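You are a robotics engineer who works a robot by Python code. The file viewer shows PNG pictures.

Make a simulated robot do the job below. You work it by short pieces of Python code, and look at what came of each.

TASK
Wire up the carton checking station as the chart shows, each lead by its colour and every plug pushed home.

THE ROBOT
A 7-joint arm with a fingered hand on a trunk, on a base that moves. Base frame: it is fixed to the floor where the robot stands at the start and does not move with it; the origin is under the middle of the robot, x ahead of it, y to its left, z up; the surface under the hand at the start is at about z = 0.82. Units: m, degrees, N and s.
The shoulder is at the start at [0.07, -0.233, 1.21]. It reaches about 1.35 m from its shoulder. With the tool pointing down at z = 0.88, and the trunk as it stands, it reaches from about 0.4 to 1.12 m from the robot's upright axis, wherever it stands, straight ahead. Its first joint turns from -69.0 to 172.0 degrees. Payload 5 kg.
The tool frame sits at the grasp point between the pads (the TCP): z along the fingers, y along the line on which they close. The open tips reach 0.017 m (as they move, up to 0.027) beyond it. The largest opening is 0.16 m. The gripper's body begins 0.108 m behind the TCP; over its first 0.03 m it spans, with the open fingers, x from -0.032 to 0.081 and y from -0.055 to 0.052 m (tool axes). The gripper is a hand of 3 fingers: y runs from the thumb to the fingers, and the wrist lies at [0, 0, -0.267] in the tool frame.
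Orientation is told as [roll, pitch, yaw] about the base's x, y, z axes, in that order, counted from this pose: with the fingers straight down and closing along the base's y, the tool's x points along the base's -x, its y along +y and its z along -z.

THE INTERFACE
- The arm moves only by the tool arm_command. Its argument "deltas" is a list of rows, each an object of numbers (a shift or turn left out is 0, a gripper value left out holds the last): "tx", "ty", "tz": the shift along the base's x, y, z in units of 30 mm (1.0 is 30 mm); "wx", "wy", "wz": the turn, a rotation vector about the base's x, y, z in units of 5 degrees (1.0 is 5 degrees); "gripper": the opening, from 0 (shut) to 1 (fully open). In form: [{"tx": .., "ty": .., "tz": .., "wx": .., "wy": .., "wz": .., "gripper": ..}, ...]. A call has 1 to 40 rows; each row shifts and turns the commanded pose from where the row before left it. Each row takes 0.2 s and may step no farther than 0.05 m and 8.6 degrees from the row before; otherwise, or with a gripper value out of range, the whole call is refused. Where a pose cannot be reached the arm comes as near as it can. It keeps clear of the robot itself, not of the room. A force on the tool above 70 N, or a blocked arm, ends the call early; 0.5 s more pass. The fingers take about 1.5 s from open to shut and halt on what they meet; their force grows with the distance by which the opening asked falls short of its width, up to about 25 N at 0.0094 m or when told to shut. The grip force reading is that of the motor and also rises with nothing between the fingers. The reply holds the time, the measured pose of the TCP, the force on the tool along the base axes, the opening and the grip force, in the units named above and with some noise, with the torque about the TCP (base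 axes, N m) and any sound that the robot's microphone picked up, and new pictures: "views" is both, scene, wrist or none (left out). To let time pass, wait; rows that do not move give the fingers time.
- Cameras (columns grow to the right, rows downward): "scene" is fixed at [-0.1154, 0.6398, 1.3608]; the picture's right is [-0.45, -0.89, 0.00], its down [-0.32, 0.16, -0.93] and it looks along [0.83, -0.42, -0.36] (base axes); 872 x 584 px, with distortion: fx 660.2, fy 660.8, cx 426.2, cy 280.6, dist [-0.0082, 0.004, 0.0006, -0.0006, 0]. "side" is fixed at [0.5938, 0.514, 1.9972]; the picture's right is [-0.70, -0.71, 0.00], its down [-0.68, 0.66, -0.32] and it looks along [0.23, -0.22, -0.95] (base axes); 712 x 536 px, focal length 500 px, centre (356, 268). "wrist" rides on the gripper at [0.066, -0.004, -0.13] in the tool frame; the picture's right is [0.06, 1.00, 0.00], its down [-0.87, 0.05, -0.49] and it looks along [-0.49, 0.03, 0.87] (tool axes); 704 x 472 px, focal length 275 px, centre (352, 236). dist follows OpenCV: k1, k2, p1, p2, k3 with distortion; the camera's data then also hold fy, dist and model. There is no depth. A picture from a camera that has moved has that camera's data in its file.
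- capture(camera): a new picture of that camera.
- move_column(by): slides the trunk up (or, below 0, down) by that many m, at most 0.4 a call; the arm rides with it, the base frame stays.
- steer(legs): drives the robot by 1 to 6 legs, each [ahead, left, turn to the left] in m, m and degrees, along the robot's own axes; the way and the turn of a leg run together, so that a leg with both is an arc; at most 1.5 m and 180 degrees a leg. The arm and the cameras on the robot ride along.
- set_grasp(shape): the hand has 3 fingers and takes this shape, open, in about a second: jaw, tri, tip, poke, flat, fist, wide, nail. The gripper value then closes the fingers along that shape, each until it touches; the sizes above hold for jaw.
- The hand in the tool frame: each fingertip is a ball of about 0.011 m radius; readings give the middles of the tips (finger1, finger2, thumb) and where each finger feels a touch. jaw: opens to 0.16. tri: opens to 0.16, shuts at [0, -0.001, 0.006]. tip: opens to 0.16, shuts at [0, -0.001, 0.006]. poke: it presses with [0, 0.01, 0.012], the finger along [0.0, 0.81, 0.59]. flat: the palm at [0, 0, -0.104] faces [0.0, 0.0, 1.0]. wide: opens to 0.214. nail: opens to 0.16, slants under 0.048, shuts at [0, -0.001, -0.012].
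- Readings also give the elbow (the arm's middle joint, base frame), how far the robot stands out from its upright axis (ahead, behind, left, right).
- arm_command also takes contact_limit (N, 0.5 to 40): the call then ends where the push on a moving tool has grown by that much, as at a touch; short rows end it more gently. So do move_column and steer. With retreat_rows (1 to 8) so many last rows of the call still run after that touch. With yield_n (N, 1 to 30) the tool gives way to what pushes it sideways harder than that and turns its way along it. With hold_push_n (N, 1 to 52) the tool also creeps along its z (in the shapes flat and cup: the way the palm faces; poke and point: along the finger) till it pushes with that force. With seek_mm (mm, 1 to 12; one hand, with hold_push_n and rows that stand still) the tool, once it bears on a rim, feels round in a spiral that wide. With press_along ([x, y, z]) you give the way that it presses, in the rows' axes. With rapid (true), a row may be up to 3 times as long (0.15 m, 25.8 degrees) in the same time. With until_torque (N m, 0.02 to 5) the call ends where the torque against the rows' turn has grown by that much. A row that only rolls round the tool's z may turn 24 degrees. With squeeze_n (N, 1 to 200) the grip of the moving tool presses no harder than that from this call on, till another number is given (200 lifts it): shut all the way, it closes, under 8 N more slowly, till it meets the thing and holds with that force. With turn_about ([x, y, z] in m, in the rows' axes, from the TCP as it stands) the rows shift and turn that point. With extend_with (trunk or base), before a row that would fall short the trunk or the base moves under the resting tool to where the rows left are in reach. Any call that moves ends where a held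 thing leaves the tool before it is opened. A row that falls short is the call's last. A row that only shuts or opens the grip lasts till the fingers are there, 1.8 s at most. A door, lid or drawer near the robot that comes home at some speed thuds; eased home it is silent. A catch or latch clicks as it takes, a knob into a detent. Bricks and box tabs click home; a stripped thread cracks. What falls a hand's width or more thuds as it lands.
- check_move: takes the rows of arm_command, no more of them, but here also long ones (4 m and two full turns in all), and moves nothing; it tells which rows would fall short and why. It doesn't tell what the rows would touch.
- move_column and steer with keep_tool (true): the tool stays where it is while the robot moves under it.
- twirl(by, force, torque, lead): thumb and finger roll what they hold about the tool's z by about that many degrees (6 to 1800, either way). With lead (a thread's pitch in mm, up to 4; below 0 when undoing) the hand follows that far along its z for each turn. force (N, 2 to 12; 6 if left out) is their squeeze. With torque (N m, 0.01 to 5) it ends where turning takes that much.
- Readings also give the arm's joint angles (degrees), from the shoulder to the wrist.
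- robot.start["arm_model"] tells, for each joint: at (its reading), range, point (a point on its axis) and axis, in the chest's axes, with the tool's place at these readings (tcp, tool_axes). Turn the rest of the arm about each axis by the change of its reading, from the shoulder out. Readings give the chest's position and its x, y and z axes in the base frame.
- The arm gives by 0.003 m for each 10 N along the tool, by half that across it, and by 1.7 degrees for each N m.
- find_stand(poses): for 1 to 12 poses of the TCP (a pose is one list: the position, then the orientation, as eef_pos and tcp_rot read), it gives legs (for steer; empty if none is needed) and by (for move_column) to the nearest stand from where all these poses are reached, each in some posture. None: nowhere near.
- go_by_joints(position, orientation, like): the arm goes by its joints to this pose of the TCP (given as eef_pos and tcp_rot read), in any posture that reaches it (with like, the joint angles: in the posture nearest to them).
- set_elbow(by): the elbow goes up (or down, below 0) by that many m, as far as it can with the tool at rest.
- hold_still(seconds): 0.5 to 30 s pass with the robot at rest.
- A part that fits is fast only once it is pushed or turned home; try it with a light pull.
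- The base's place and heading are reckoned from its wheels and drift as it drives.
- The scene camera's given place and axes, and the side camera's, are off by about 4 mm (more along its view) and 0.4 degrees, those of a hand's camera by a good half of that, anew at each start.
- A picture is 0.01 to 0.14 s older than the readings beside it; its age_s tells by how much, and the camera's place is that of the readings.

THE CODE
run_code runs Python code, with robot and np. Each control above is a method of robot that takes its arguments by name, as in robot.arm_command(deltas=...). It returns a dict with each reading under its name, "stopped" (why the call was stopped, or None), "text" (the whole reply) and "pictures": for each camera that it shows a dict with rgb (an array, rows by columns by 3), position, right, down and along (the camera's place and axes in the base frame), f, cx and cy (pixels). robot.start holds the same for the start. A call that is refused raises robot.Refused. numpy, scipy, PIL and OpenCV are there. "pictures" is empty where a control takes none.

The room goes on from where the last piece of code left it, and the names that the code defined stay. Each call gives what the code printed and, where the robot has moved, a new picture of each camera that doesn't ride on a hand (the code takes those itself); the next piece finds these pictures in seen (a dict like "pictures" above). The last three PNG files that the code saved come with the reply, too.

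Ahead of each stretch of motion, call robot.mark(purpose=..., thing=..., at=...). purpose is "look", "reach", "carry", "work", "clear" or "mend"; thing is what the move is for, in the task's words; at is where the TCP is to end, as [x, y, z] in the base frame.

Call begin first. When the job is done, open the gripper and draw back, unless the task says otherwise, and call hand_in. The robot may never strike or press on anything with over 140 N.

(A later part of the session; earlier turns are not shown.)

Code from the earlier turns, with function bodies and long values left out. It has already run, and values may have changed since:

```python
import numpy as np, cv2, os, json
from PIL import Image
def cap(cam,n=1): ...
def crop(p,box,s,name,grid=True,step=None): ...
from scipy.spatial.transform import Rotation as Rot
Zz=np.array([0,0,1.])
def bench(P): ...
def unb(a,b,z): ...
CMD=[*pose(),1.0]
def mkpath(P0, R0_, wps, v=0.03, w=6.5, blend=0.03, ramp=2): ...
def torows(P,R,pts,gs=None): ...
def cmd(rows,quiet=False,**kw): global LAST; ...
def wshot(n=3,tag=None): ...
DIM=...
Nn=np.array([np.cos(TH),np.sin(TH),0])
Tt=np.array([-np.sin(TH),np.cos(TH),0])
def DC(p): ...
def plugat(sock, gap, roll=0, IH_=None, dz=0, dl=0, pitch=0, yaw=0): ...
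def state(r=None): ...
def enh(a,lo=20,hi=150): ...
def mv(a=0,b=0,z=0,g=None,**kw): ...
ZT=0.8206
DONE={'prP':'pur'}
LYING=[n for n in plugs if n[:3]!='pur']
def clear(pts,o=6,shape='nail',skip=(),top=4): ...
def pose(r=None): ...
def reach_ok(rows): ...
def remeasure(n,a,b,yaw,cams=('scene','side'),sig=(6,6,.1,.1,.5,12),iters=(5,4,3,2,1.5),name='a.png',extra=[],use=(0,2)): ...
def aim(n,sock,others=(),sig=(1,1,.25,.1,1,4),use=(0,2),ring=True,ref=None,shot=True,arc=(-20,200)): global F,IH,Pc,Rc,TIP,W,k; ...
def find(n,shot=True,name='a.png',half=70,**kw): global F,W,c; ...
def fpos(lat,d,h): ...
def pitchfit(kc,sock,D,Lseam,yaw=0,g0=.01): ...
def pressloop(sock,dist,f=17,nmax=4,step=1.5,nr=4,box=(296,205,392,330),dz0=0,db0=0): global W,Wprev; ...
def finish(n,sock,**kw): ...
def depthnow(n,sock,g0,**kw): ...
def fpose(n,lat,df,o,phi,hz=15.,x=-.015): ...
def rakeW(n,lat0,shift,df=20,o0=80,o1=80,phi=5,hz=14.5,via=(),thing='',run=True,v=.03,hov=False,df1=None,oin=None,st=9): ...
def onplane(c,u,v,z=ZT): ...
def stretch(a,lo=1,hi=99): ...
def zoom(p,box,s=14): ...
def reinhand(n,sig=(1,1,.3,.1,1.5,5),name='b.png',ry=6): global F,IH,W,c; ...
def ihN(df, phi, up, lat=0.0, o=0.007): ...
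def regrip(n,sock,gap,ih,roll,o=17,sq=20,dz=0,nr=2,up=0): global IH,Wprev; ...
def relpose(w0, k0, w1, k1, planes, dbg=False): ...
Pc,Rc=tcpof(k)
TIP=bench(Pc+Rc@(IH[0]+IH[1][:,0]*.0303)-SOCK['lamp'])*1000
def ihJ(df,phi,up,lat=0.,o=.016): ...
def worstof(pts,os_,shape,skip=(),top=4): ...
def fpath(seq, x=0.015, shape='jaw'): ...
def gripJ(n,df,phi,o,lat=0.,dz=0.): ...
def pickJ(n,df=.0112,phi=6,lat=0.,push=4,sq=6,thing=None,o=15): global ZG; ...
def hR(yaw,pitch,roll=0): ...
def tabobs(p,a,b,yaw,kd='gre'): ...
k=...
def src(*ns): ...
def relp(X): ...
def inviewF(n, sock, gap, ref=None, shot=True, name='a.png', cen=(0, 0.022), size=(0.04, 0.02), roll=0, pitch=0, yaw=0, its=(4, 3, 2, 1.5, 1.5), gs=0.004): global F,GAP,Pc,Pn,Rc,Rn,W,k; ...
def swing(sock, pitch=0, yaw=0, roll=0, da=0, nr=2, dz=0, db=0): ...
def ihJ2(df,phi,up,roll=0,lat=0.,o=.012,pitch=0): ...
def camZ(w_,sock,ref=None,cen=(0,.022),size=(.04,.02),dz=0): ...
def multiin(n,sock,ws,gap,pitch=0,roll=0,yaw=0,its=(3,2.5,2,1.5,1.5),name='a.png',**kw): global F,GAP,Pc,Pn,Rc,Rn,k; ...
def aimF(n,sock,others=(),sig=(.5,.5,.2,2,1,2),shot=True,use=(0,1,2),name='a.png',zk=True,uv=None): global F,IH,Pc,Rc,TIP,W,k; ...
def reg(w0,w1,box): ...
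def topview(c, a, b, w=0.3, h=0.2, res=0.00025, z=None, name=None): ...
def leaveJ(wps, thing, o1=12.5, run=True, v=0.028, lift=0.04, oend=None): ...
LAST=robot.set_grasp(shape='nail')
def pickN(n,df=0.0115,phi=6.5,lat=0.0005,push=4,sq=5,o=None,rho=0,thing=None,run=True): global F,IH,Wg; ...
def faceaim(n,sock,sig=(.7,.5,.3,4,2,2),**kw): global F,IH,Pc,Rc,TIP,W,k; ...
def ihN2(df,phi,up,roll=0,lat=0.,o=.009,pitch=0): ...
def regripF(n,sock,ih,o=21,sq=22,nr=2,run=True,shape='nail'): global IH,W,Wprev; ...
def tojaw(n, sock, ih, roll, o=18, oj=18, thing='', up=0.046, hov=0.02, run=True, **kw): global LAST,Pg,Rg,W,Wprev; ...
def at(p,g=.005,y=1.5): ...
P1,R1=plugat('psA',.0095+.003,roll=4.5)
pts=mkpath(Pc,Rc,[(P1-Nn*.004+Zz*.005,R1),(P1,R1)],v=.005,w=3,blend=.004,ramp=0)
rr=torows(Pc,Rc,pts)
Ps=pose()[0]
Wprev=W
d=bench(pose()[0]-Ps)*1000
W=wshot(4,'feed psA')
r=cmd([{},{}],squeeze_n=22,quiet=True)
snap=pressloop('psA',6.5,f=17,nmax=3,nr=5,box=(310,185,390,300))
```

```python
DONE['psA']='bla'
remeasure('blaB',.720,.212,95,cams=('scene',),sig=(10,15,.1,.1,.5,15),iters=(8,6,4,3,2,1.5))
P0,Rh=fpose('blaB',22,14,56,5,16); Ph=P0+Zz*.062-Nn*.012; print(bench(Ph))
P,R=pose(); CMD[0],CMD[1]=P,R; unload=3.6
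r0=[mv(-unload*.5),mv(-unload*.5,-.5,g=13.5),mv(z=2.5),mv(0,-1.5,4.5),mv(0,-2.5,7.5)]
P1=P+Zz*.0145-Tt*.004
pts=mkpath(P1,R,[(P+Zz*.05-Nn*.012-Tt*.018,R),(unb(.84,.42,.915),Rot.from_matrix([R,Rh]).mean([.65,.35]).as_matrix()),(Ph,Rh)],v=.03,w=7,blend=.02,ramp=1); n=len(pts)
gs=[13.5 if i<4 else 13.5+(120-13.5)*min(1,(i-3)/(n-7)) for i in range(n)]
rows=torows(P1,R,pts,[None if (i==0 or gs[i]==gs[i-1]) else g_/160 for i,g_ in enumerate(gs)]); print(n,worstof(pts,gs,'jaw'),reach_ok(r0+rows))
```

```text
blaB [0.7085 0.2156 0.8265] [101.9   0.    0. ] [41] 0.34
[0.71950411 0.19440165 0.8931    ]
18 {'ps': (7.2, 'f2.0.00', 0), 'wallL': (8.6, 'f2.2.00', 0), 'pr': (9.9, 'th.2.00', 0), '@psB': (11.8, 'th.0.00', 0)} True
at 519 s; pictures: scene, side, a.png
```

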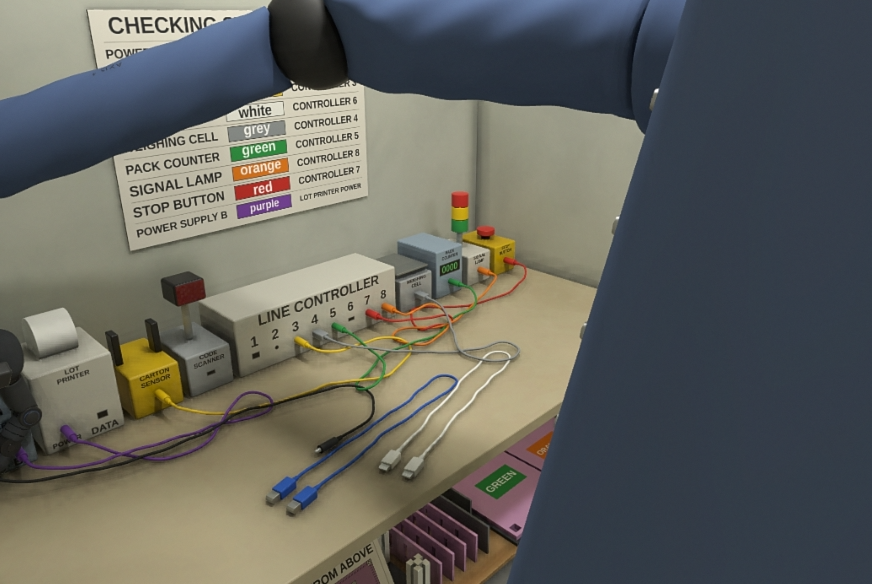

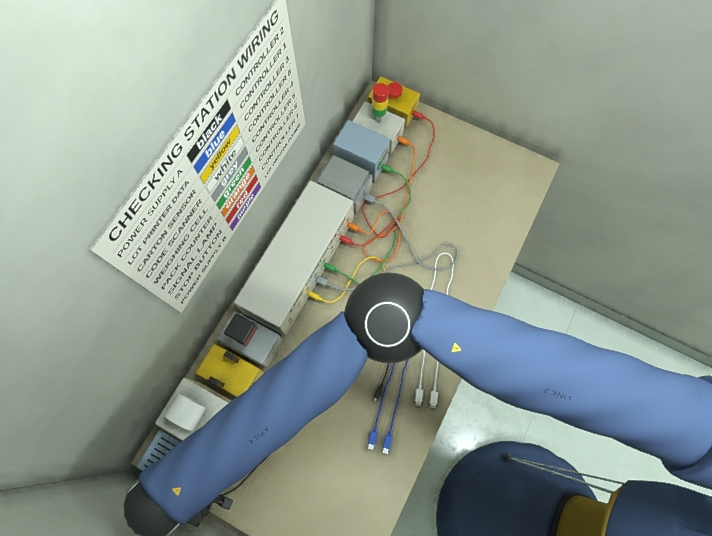

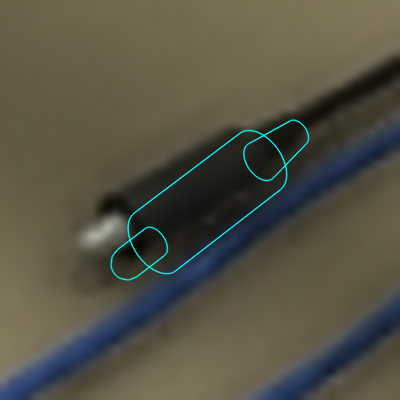

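```python
remeasure('blaB',.717,.218,92,cams=('scene',),sig=(4,6,.1,.1,.5,6),iters=(3,2,1.5),name='c.png')
P0,Rh=fpose('blaB',22,14,56,5,16); Ph=P0+Zz*.062-Nn*.012
pts=mkpath(P1,R,[(P+Zz*.05-Nn*.012-Tt*.018,R),(unb(.84,.42,.915),Rot.from_matrix([R,Rh]).mean([.65,.35]).as_matrix()),(Ph,Rh)],v=.03,w=7,blend=.02,ramp=1); n=len(pts)
gs=[13.5 if i<4 else 13.5+(120-13.5)*min(1,(i-3)/(n-7)) for i in range(n)]
rows=torows(P1,R,pts,[None if (i==0 or gs[i]==gs[i-1]) else g_/160 for i,g_ in enumerate(gs)]); print(n,worstof(pts,gs,'jaw'))
assert reach_ok(r0+rows); CMD[0],CMD[1]=P,R
robot.mark(purpose='clear',thing='the black plug just pushed home',at=pts[1][0].tolist())
r=cmd(r0[:2]+[{}],quiet=True); state(); print(r['opening'],r['fingertips'],bench(np.array(r['ft_torque'])).round(2))
r=cmd(r0[2:]+rows[:2],quiet=True); state()
robot.mark(purpose='reach',thing='black plug for controller 2',at=Ph.tolist())
r=cmd(rows[2:]); LAST=robot.set_grasp(shape='nail'); CMD[0],CMD[1]=pose()
find('blaB',half=50,rx=8,ry=8)
Image.fromarray(W['rgb']).resize((1408,944),Image.LANCZOS).save('b.png')
```

```text
blaB [0.7156 0.2142 0.8265] [87.5 -0.   0. ] [44] 0.45
16 {'ps': (7.4, 'f2.0.00', 0), 'wallL': (8.9, 'f2.2.00', 0), 'pr': (10.1, 'th.2.00', 0), '@psB': (12.3, 'th.0.00', 0)}
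   F bench [0.3 1.3 0.6] mean None touch [None, None, [0.0013, -0.0344, -0.0001]] | []
0.0145 [[0.0146, 0.0185, 0.0066], [-0.015, 0.0172, 0.0057], [-0.0003, -0.0175, 0.0044]] [-0.02 -0.04  0.04]
   F bench [ 0.8  0.3 -0.2] mean None touch None | []
t 524.6 pos [0.6314, 0.3959, 0.8934] rot [0.1, -0.1, 110.2] F [-0.7, -0.2, -1.1] open 0.1189 grip 0.0 stop None
   err mm [ 3.7 -0.3  0.3] deg [ 0.1  0.1 -0.1] q [108.6, 40.8, -125.4, 123.3, -63.3, -0.6, -5.9] elb [ 0.66 -0.19  1.45]
blaB [0.7128 0.2183 0.8265] ypr [92.9 -0.   0. ] med 0.24 [98] tips [[-46.5, 83.8, 61.3], [-15.7, 83.1, 60.1], [-33.2, -97.7, 61.2]]
at 525 s; pictures: scene, side, c.png, a.png, b.png
```

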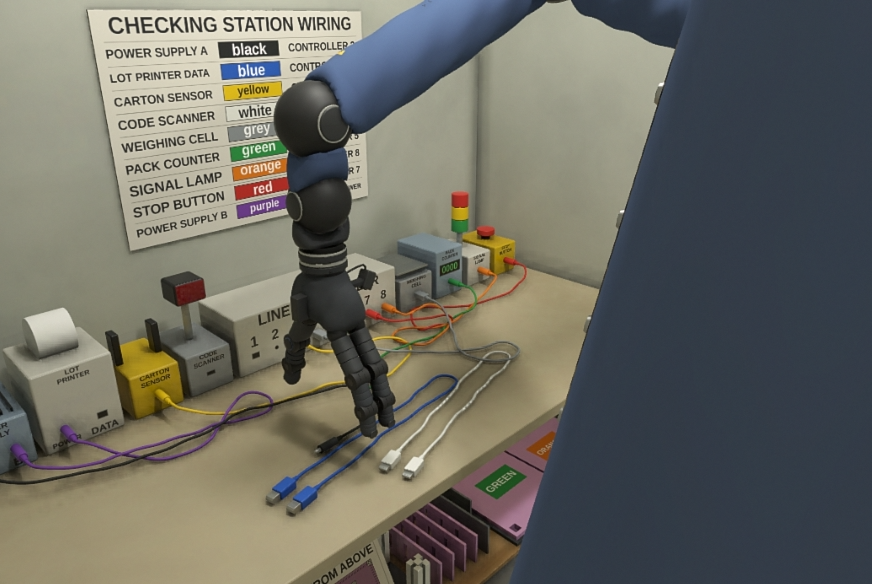

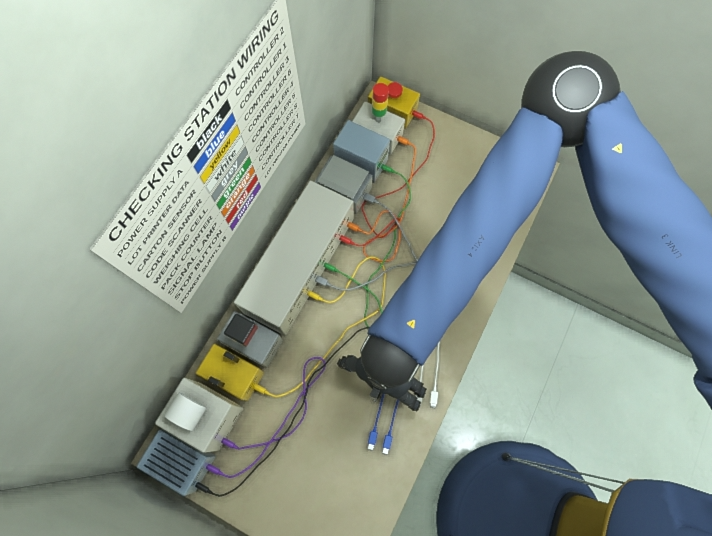

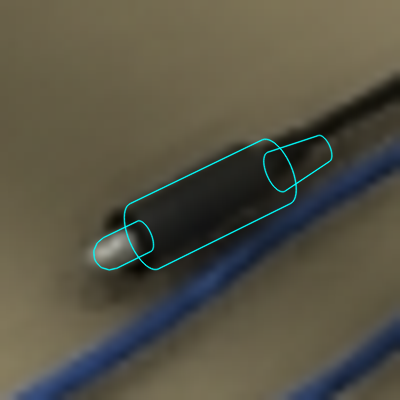

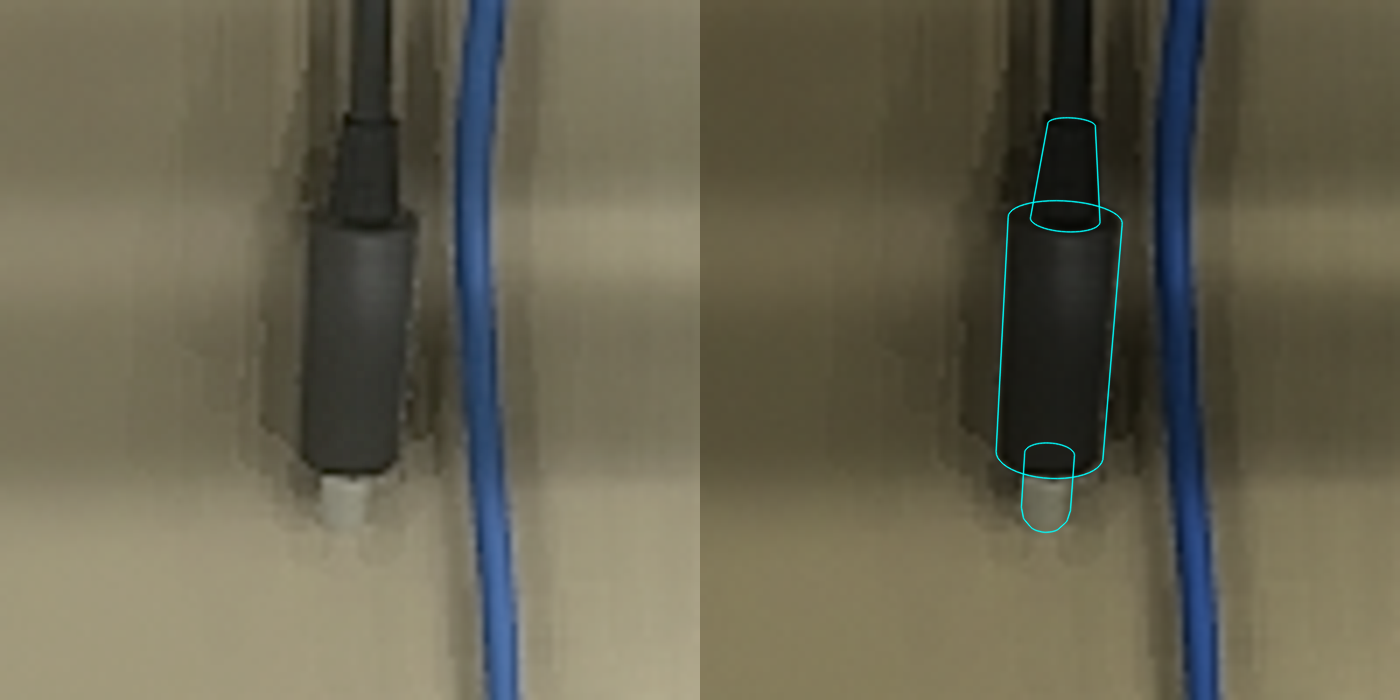

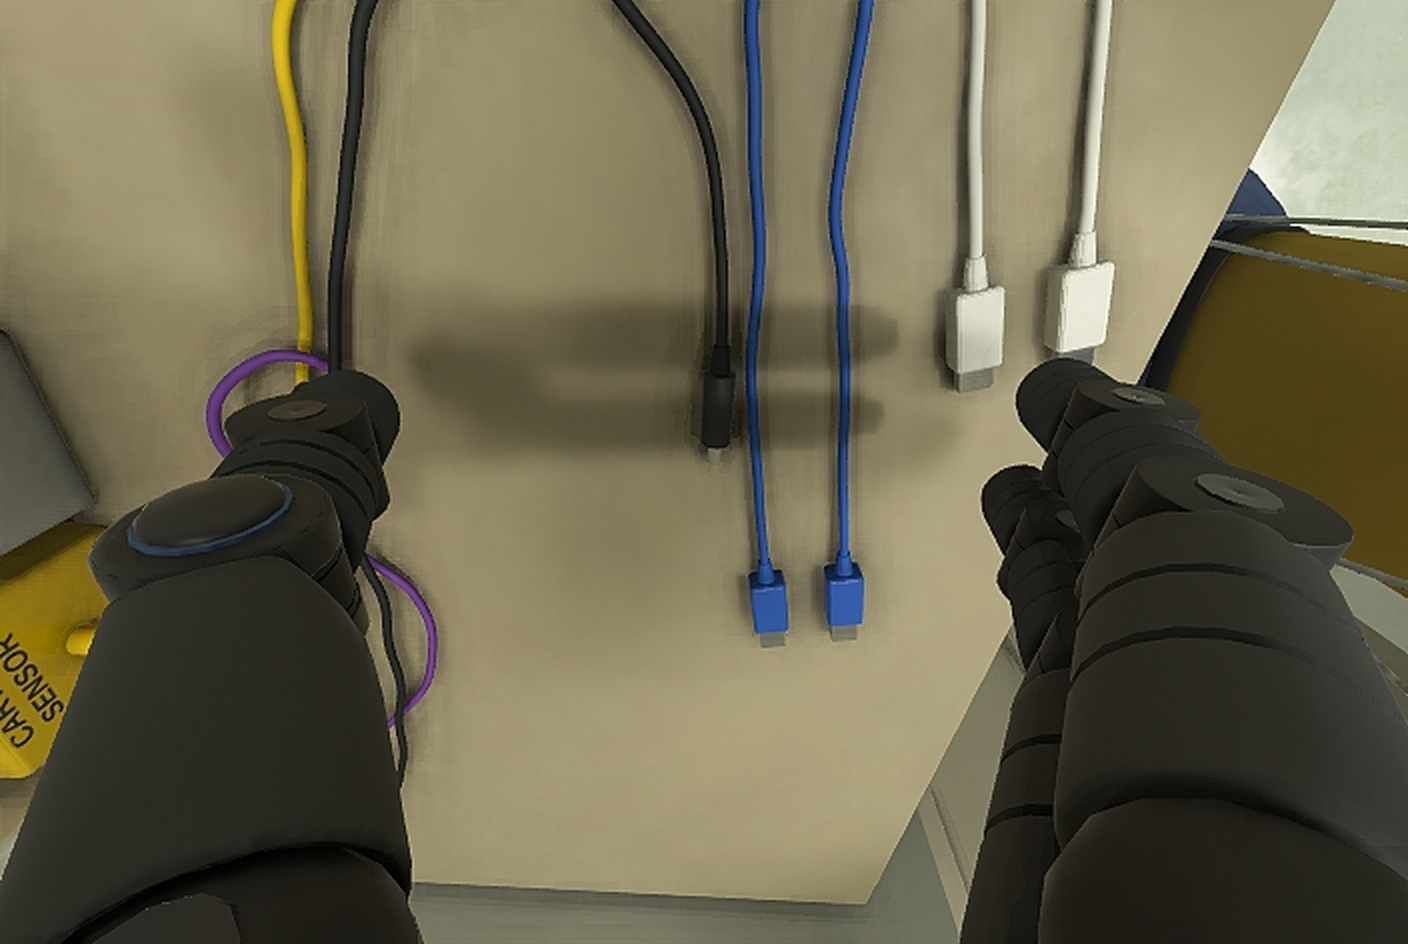

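```python
P0,Rh=fpose('blaB',20,14,22,5,15.3)
rakeW('blaB',20,21,df=14,o0=22,o1=22,phi=5,hz=15.3,via=[(P0+[0,0,.05],Rh)],v=.0075,oin=140,thing='black plug for controller 2',st=8)
find('blaB',half=60,rx=8,ry=8); print(LAST['fingertips'])
```

```text
12 5 down {'blaB': (5.7, 'f2.0.00', 11), 'whiA': (24.2, 'f1.1.17', 11), 'whiB': (53.6, 'f1.1.50', 11), 'bluB': (56.7, 'f2.1.00', 11)} rake {'whiA': (26.9, 'f1.1.17', 12), 'whiB': (56.4, 'f1.1.50', 12), 'bluB': (57.3, 'f2.1.00', 12), 'bluA': (58.6, 'f2.0.00', 12)}
down [-0.5 -0.2 -0.6] None
t 529.9 pos [0.6533, 0.4086, 0.8229] rot [0.0, -0.1, 115.7] F [-0.7, 0.3, 0.5] open 0.0228 grip 0.1 stop None
   err mm [ 1.5 -0.3 -1.2] deg [ 0.1  0.  -0. ] q [101.7, 39.1, -125.5, 117.2, -60.9, -4.4, -15.5] elb [ 0.68 -0.17  1.4 ]
   F bench [-0.6  0.5  0.5] mean None touch None | []
blaB [0.7366 0.2187 0.8265] ypr [87.4 -0.   0. ] med 0.32 [121] tips [[-44.1, 8.7, 9.2], [-14.8, 14.7, 9.2], [-21.0, -32.5, 11.0]]
[[0.0151, 0.0221, -0.0118], [-0.0148, 0.0226, -0.0117], [-0.0001, -0.0226, -0.0135]]
at 530 s; pictures: scene, side, a.png
```

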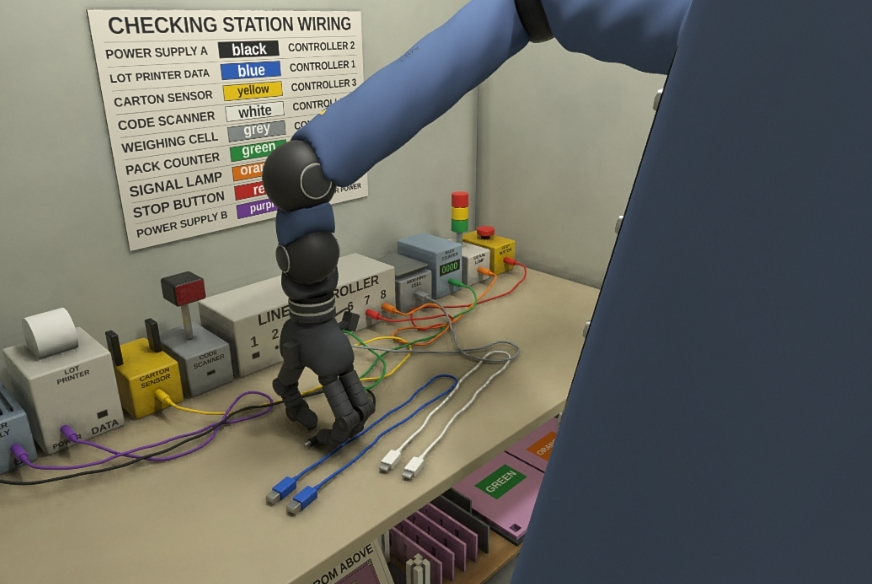

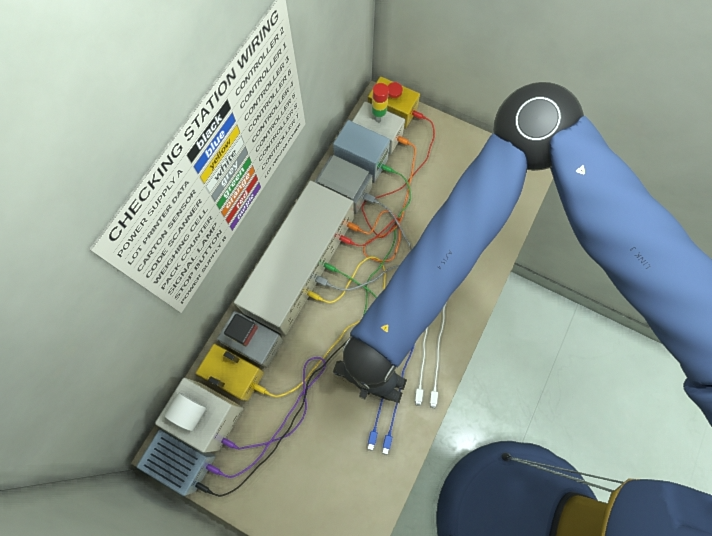

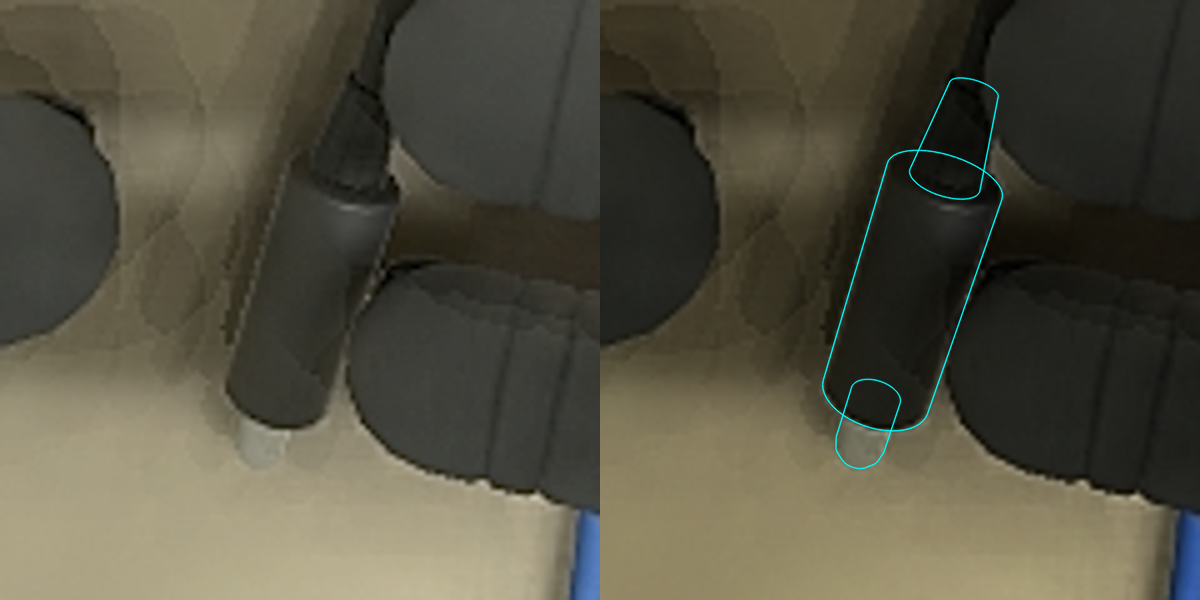

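```python
pickN('blaB',df=.0122,phi=7.5,sq=6,o=18.5,thing='black plug for controller 2')
```

```text
[[0.0153, 0.0204, -0.012], [-0.0153, 0.0199, -0.0128], [0.0, -0.0209, -0.0129]]
down [0.6439, 0.4055, 0.8192] [-0.4, -0.8, 2.3] [[0.0147, 0.0188, -0.0005], None, None]
t 533.4 pos [0.6437, 0.4056, 0.8197] rot [0.0, 0.0, 112.8] F [0.2, 0.4, 2.3] open 0.0044 grip 5.7 stop None
   err mm [-0.8 -1.   0.5] deg [-0.  -0.   0.1] q [101.0, 39.2, -125.3, 118.1, -61.2, -5.5, -11.7] elb [ 0.68 -0.17  1.39]
   F bench [0.3 0.3 2.3] mean [-1.48, -0.83, 4.16] touch [[0.0123, 0.001, -0.0094], [-0.0148, 0.0045, -0.0087], [0.0003, -0.0063, -0.0099]] | []
[[0.0155, 0.0091, -0.0118], [-0.0157, 0.0129, -0.0122], [0.0003, -0.0167, -0.0139]]
blaB ypr [95.3 -0.  -0. ] med 0.2 [74] tips [[-41.1, 10.2, 4.4], [-9.9, 13.9, 4.8], [-26.0, -15.6, 6.5]]
in hand [-25.7  -1.   -7.5] [ 0.2 -0.1 -0. ]
at 533 s; pictures: scene, side, b.png
```

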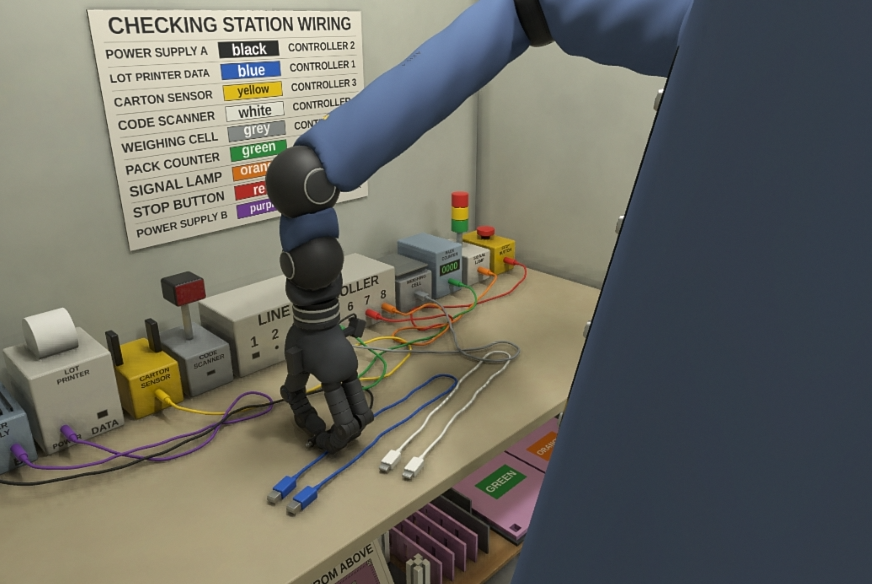

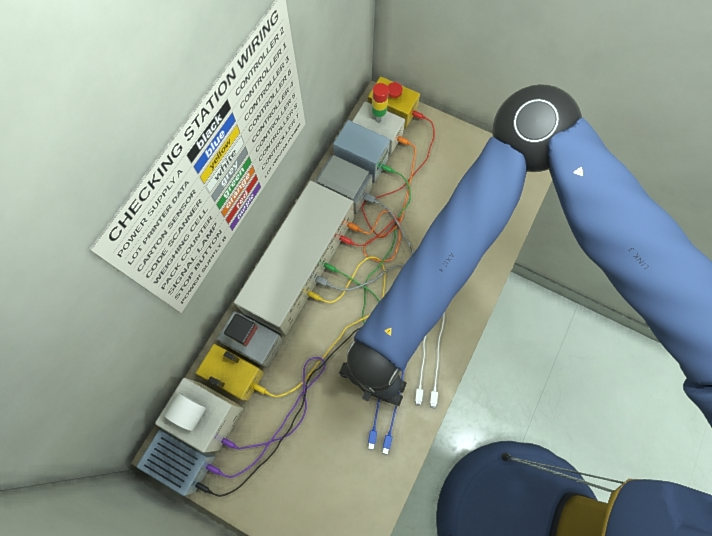

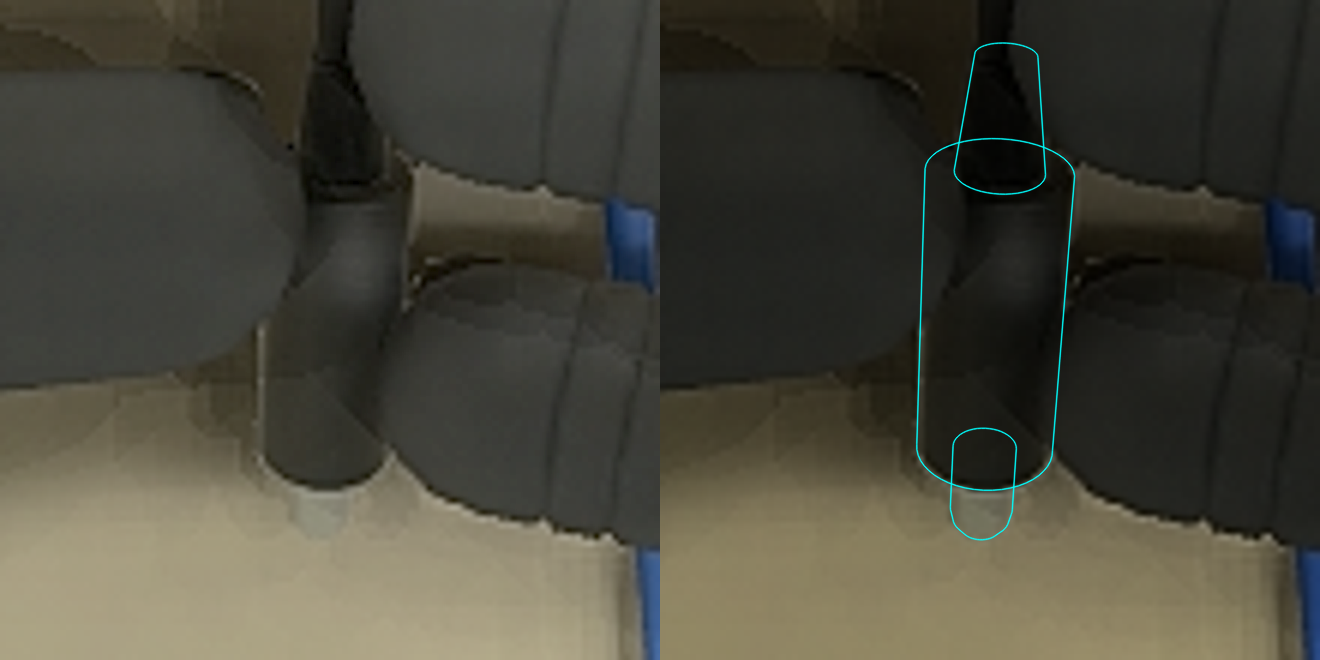

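```python
for y_,p_ in((0,0),(3,0),(3,-2),(4,-2)):
    print(y_,p_,clear([plugat('c2',.0055,roll=-14,yaw=y_,pitch=p_)],o=4))
for ro in(-14,-17,-20):
    ih=ihN2(.0125,7,.001,roll=ro,o=.005); print(ro,clear([plugat('c2',.0055,IH_=ih)],o=17,top=3),clear([plugat('c2',0,IH_=ih)],o=4,top=3))
Image.fromarray(W['rgb']).resize((1408,944),Image.LANCZOS).save('b.png')
topview(DC(cap('side',6)),.80,.15,.8,.4,.0006,name='a.png')
```

```text
0 0 {'ctl': (2.4, 'f2.2.67'), '@c3': (5.6, 'th.0.83'), 'scan': (6.4, 'f2.2.00'), 'table': (21.0, 'f1.0.00')}
3 0 {'@c3': (4.7, 'th.0.83'), 'ctl': (5.8, 'f2.2.67'), 'scan': (9.9, 'f2.2.00'), 'table': (21.0, 'f1.0.00')}
3 -2 {'@c3': (4.0, 'th.0.83'), 'ctl': (6.4, 'f2.0.00'), 'scan': (10.9, 'f2.2.00'), 'table': (19.6, 'f1.0.00')}
4 -2 {'@c3': (3.7, 'th.0.83'), 'ctl': (6.6, 'f2.0.00'), 'scan': (12.1, 'f2.2.00'), 'table': (19.6, 'f1.0.00')}
-14 {'@c3': (1.4, 'th.0.50'), 'ctl': (8.2, 'f2.2.83'), 'scan': (13.1, 'f2.2.00')} {'ctl': (1.9, 'f2.0.00'), '@c3': (3.3, 'th.0.67'), 'scan': (9.5, 'f2.2.00')}
-17 {'@c3': (3.6, 'th.0.33'), 'ctl': (7.8, 'f2.2.83'), 'scan': (12.5, 'f2.2.17')} {'ctl': (1.9, 'f2.0.00'), '@c3': (5.5, 'th.0.67'), 'scan': (8.9, 'f2.2.00')}
-20 {'@c3': (5.6, 'th.0.33'), 'ctl': (7.7, 'f2.2.83'), 'scan': (11.9, 'f2.2.33')} {'ctl': (1.9, 'f2.0.00'), '@c3': (7.6, 'th.0.50'), 'scan': (8.0, 'f2.2.33')}
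at 533 s; pictures: b.png, a.png
```

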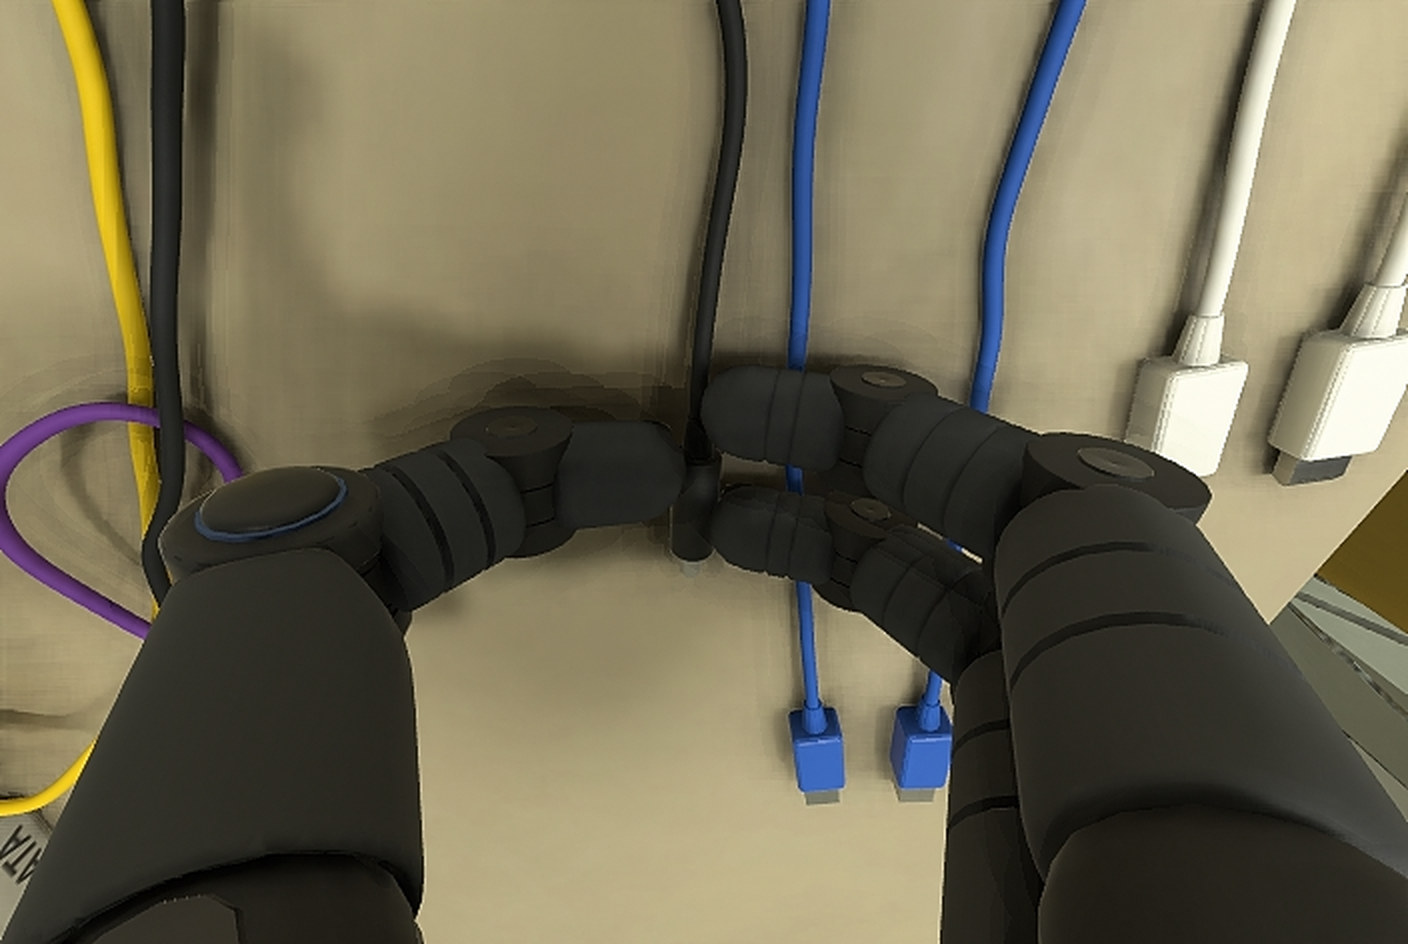

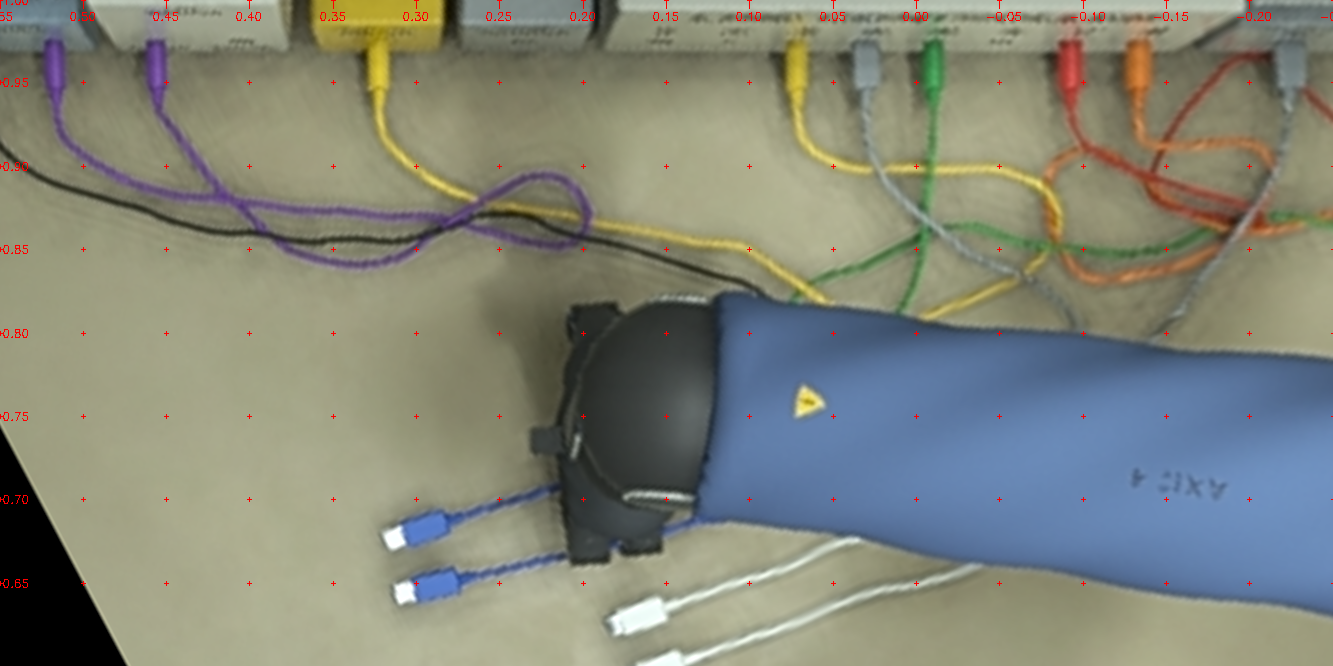

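```python
def carry(n,sock,via=(),gap=0.007,lift=3,thing='',v=0.022,sq=22,shape='nail',o=2,pre=0.02,up=0.008,**pk):
    if n in LYING: LYING.remove(n)
    P,R=pose(); CMD[0],CMD[1]=P,R; D=DIM[n[:3]]
    P1,R1=plugat(sock,D['pl']+gap,**pk); Pl=P+[0,0,.008*lift]
    via=[(p_,Rot.from_matrix([R,R1]).mean([1-f,f]).as_matrix() if np.isscalar(f) else f) for p_,f in via]
    pts=mkpath(Pl,R,via+[(P1-Nn*pre+[0,0,up],R1),(P1,R1)],v=v,w=6.5,blend=.015,ramp=2)
    rows=torows(Pl,R,pts); r0=[mv(z=8)]*lift
    print(len(rows),'rows',clear(pts,o=o,shape=shape,skip=['table']),'end',clear(pts[-1:],o=o,shape=shape))
    if not reach_ok(r0+rows): raise RuntimeError('reach')
    robot.mark(purpose='carry',thing=thing,at=P1.tolist())
    if lift: r=cmd(r0,quiet=True); print('lift',r['opening'],r['finger_force'],r.get('touch'))
    if lift and (r['finger_force']<2 or not r.get('touch')): raise RuntimeError('lost')
    r=cmd(rows,squeeze_n=sq); state(); print(r['fingertips']); return r
r=carry('blaB','c2',via=[(unb(.81,.155,.876),.55)],roll=-15,yaw=2.5,gap=.0095,thing='black plug to controller 2',v=.024,sq=7,o=5,pre=.012,up=.015)
aim('blaB','c2',others=('c1',)); print(bench(Pc-pose()[0])*1000)
Image.fromarray(W['rgb']).resize((1408,944),Image.LANCZOS).save('b.png')
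```

```text
18 rows {'@c3': (9.0, 'th.0.67'), 'ctl': (18.7, 'f2.2.83'), 'scan': (21.5, 'f2.2.00'), '@c4': (33.1, 'th.1.00')} end {'@c3': (9.0, 'th.0.67'), 'ctl': (18.7, 'f2.2.83'), 'table': (20.6, 'f1.0.00'), 'scan': (21.5, 'f2.2.00')}
lift 0.0038 6.3 [[0.0117, 0.0011, -0.0084], [-0.0143, 0.0039, -0.0092], [0.0004, -0.0058, -0.0098]]
t 538.5 pos [0.8475, 0.3902, 0.8419] rot [-15.2, 0.0, 20.2] F [0.1, -0.8, 0.2] open 0.0037 grip 7.2 stop None
   err mm [ 0.3  0.2 -2.1] deg [-0.2 -0.1  0.1] q [101.5, 31.0, -126.3, 91.3, -73.4, 2.2, 64.2] elb [ 0.71 -0.1   1.4 ]
   F bench [-0.1 -0.8  0.2] mean None touch [[0.0121, 0.0009, -0.0081], [-0.0153, 0.0032, -0.009], [0.0001, -0.0066, -0.0099]] | []
[[0.0155, 0.0091, -0.0118], [-0.015, 0.0123, -0.0116], [0.0003, -0.0167, -0.0139]]
loc shift [ 0.31 -0.35  0.18] [-0.02 -0.01  0.01] {'c2': [0.0, -0.0], 'c1': [0.2, 0.7]}
in hand [-25.5  -1.2  -7.4] [ 0.1 -0.1 -0. ] [0.23 0.12 0.24 0.1  0.98 0.33] tips [[-40.9, 10.4, 4.5], [-10.4, 13.5, 4.3], [-25.8, -15.5, 6.6]]
tip rel socket [-7.6 -1.1 -1.4] ypr [  2.6  -0.1 -15.3]
[ 1.85719947 -1.61257939  0.76977013]
at 539 s; pictures: scene, side, a.png, b.png
```

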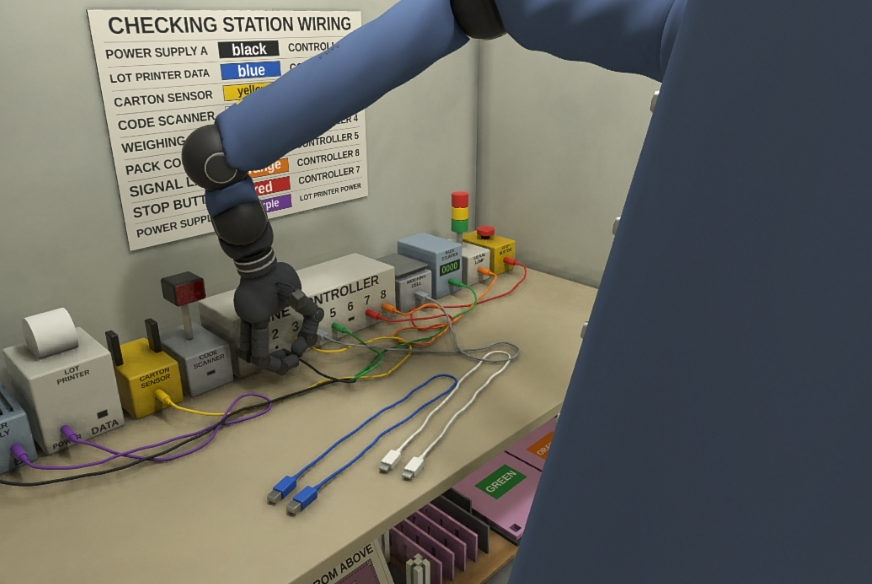

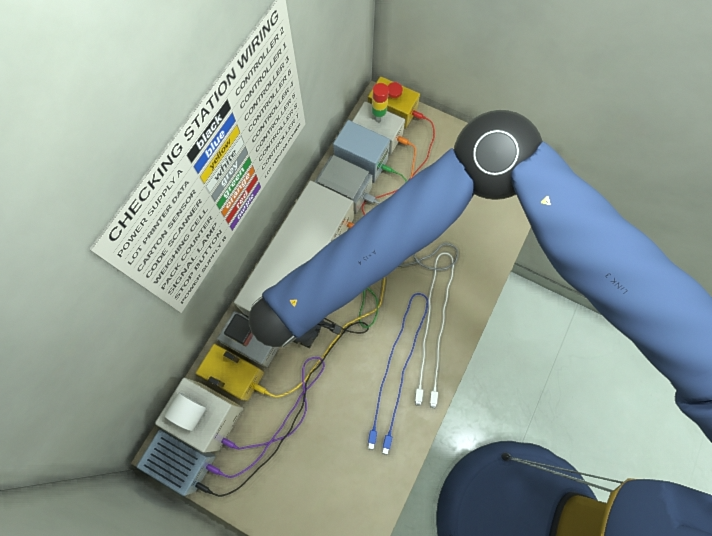

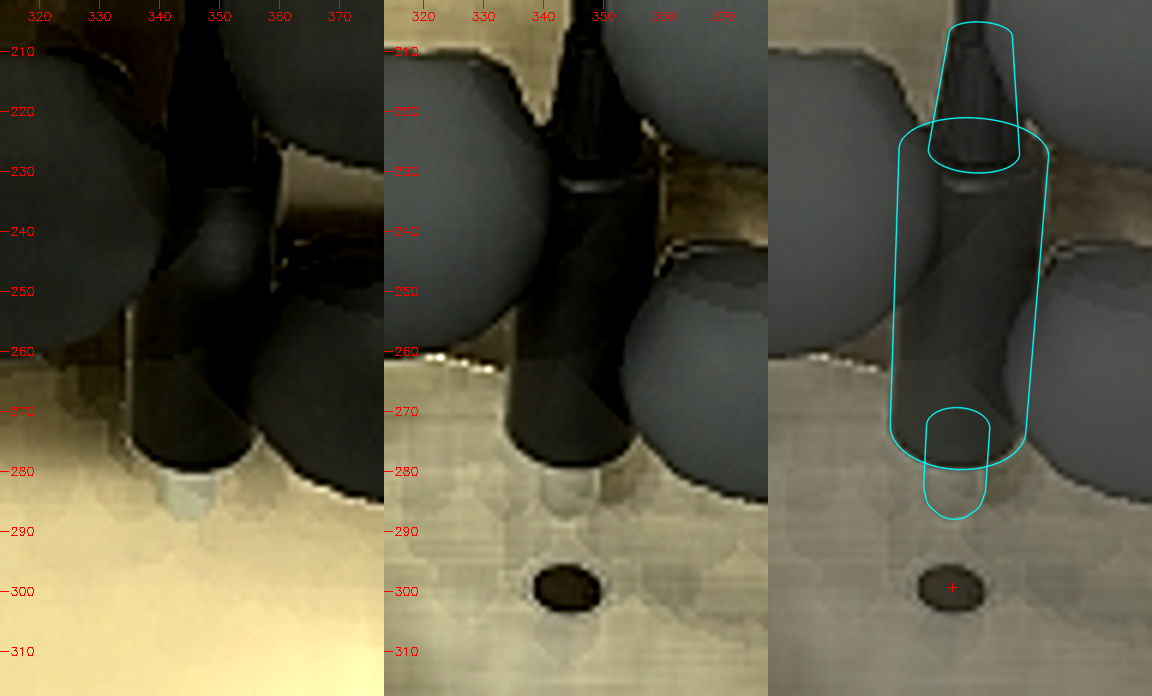

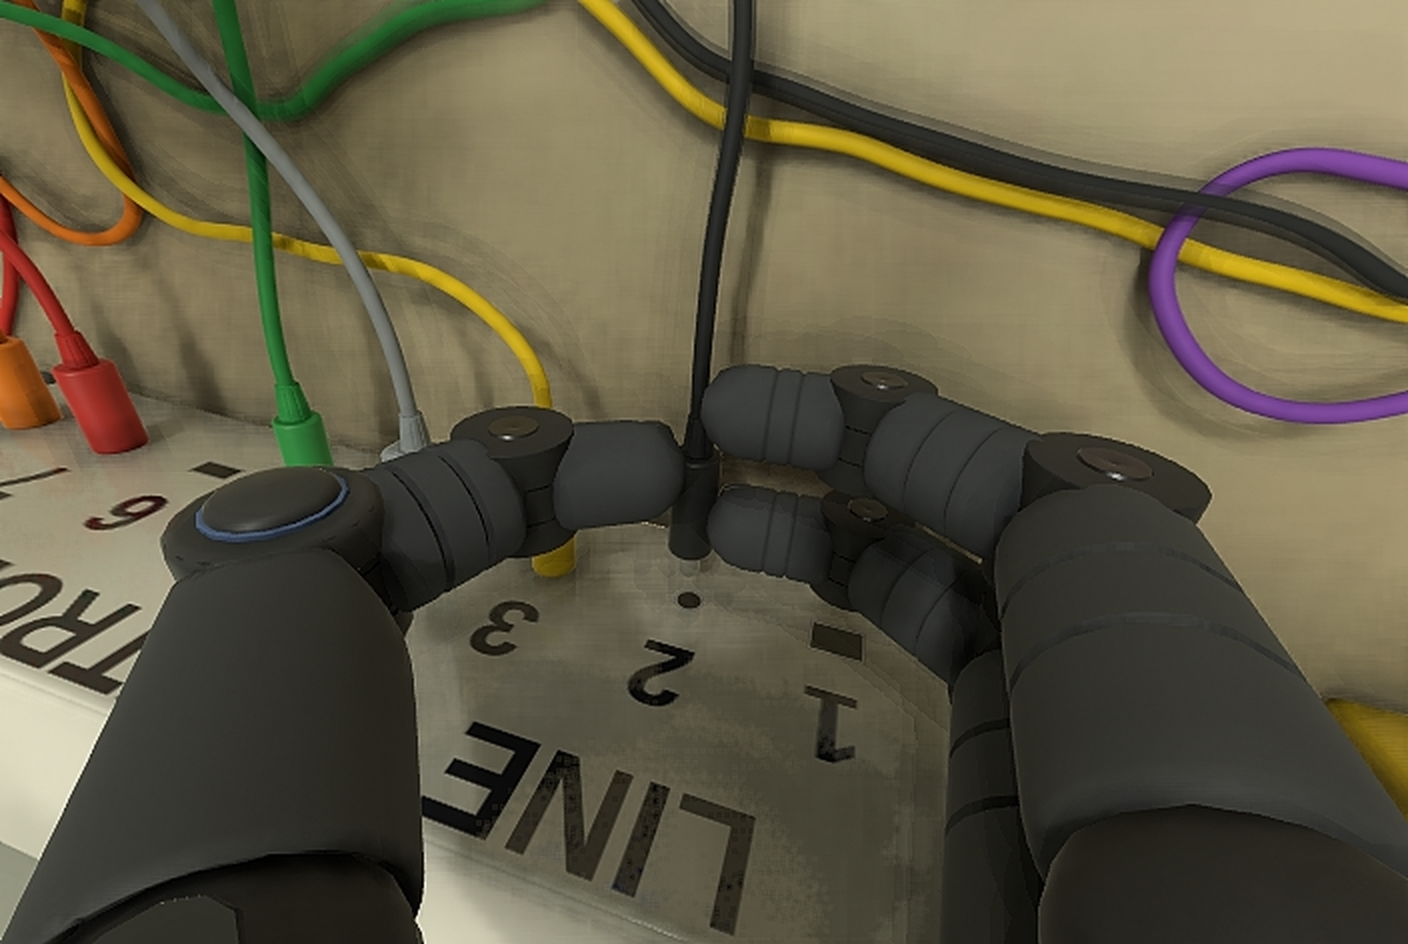

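```python
robot.mark(purpose='work',thing='black plug into controller 2',at=plugat('c2',0,roll=-15)[0].tolist())
r=cmd(nudgeF('blaB','c2',.0028,nrows=2,roll=-15,yaw=2.5,dz=.0003)); state()
aim('blaB','c2',others=('c1',),sig=(.5,.5,.25,.1,1,2),arc=(-5,185)); print(bench(Pc-pose()[0])*1000)
```

```text
t 539.8 pos [0.8518, 0.3922, 0.8444] rot [-14.8, 0.4, 19.8] F [0.1, 0.0, -0.4] open 0.0037 grip 7.1 stop None
   err mm [-1.9  1.  -0. ] deg [ 0.1  0.4 -0.4] q [101.3, 30.9, -126.0, 90.2, -73.5, 3.2, 63.7] elb [ 0.71 -0.1   1.4 ]
   F bench [ 0.1 -0.  -0.4] mean None touch [[0.0117, 0.0005, -0.0079], [-0.015, 0.0032, -0.0085], [-0.0007, -0.0077, -0.0102]] | []
loc shift [ 0.47  0.52 -0.15] [-0.02  0.    0.03] {'c2': [-0.0, -0.0], 'c1': [0.9, 0.5]}
in hand [-25.5  -1.2  -7.3] [ 0.  -0.1 -0. ] [0.21 0.11 0.23 0.1  0.97 0.32] tips [[-41.0, 10.3, 4.6], [-10.5, 13.5, 4.3], [-25.8, -15.5, 6.7]]
tip rel socket [-2.8  0.1  0.1] ypr [  2.1   0.3 -14.8]
[ 1.76961194 -0.61317407  0.0849999 ]
at 540 s; pictures: scene, side, a.png
```

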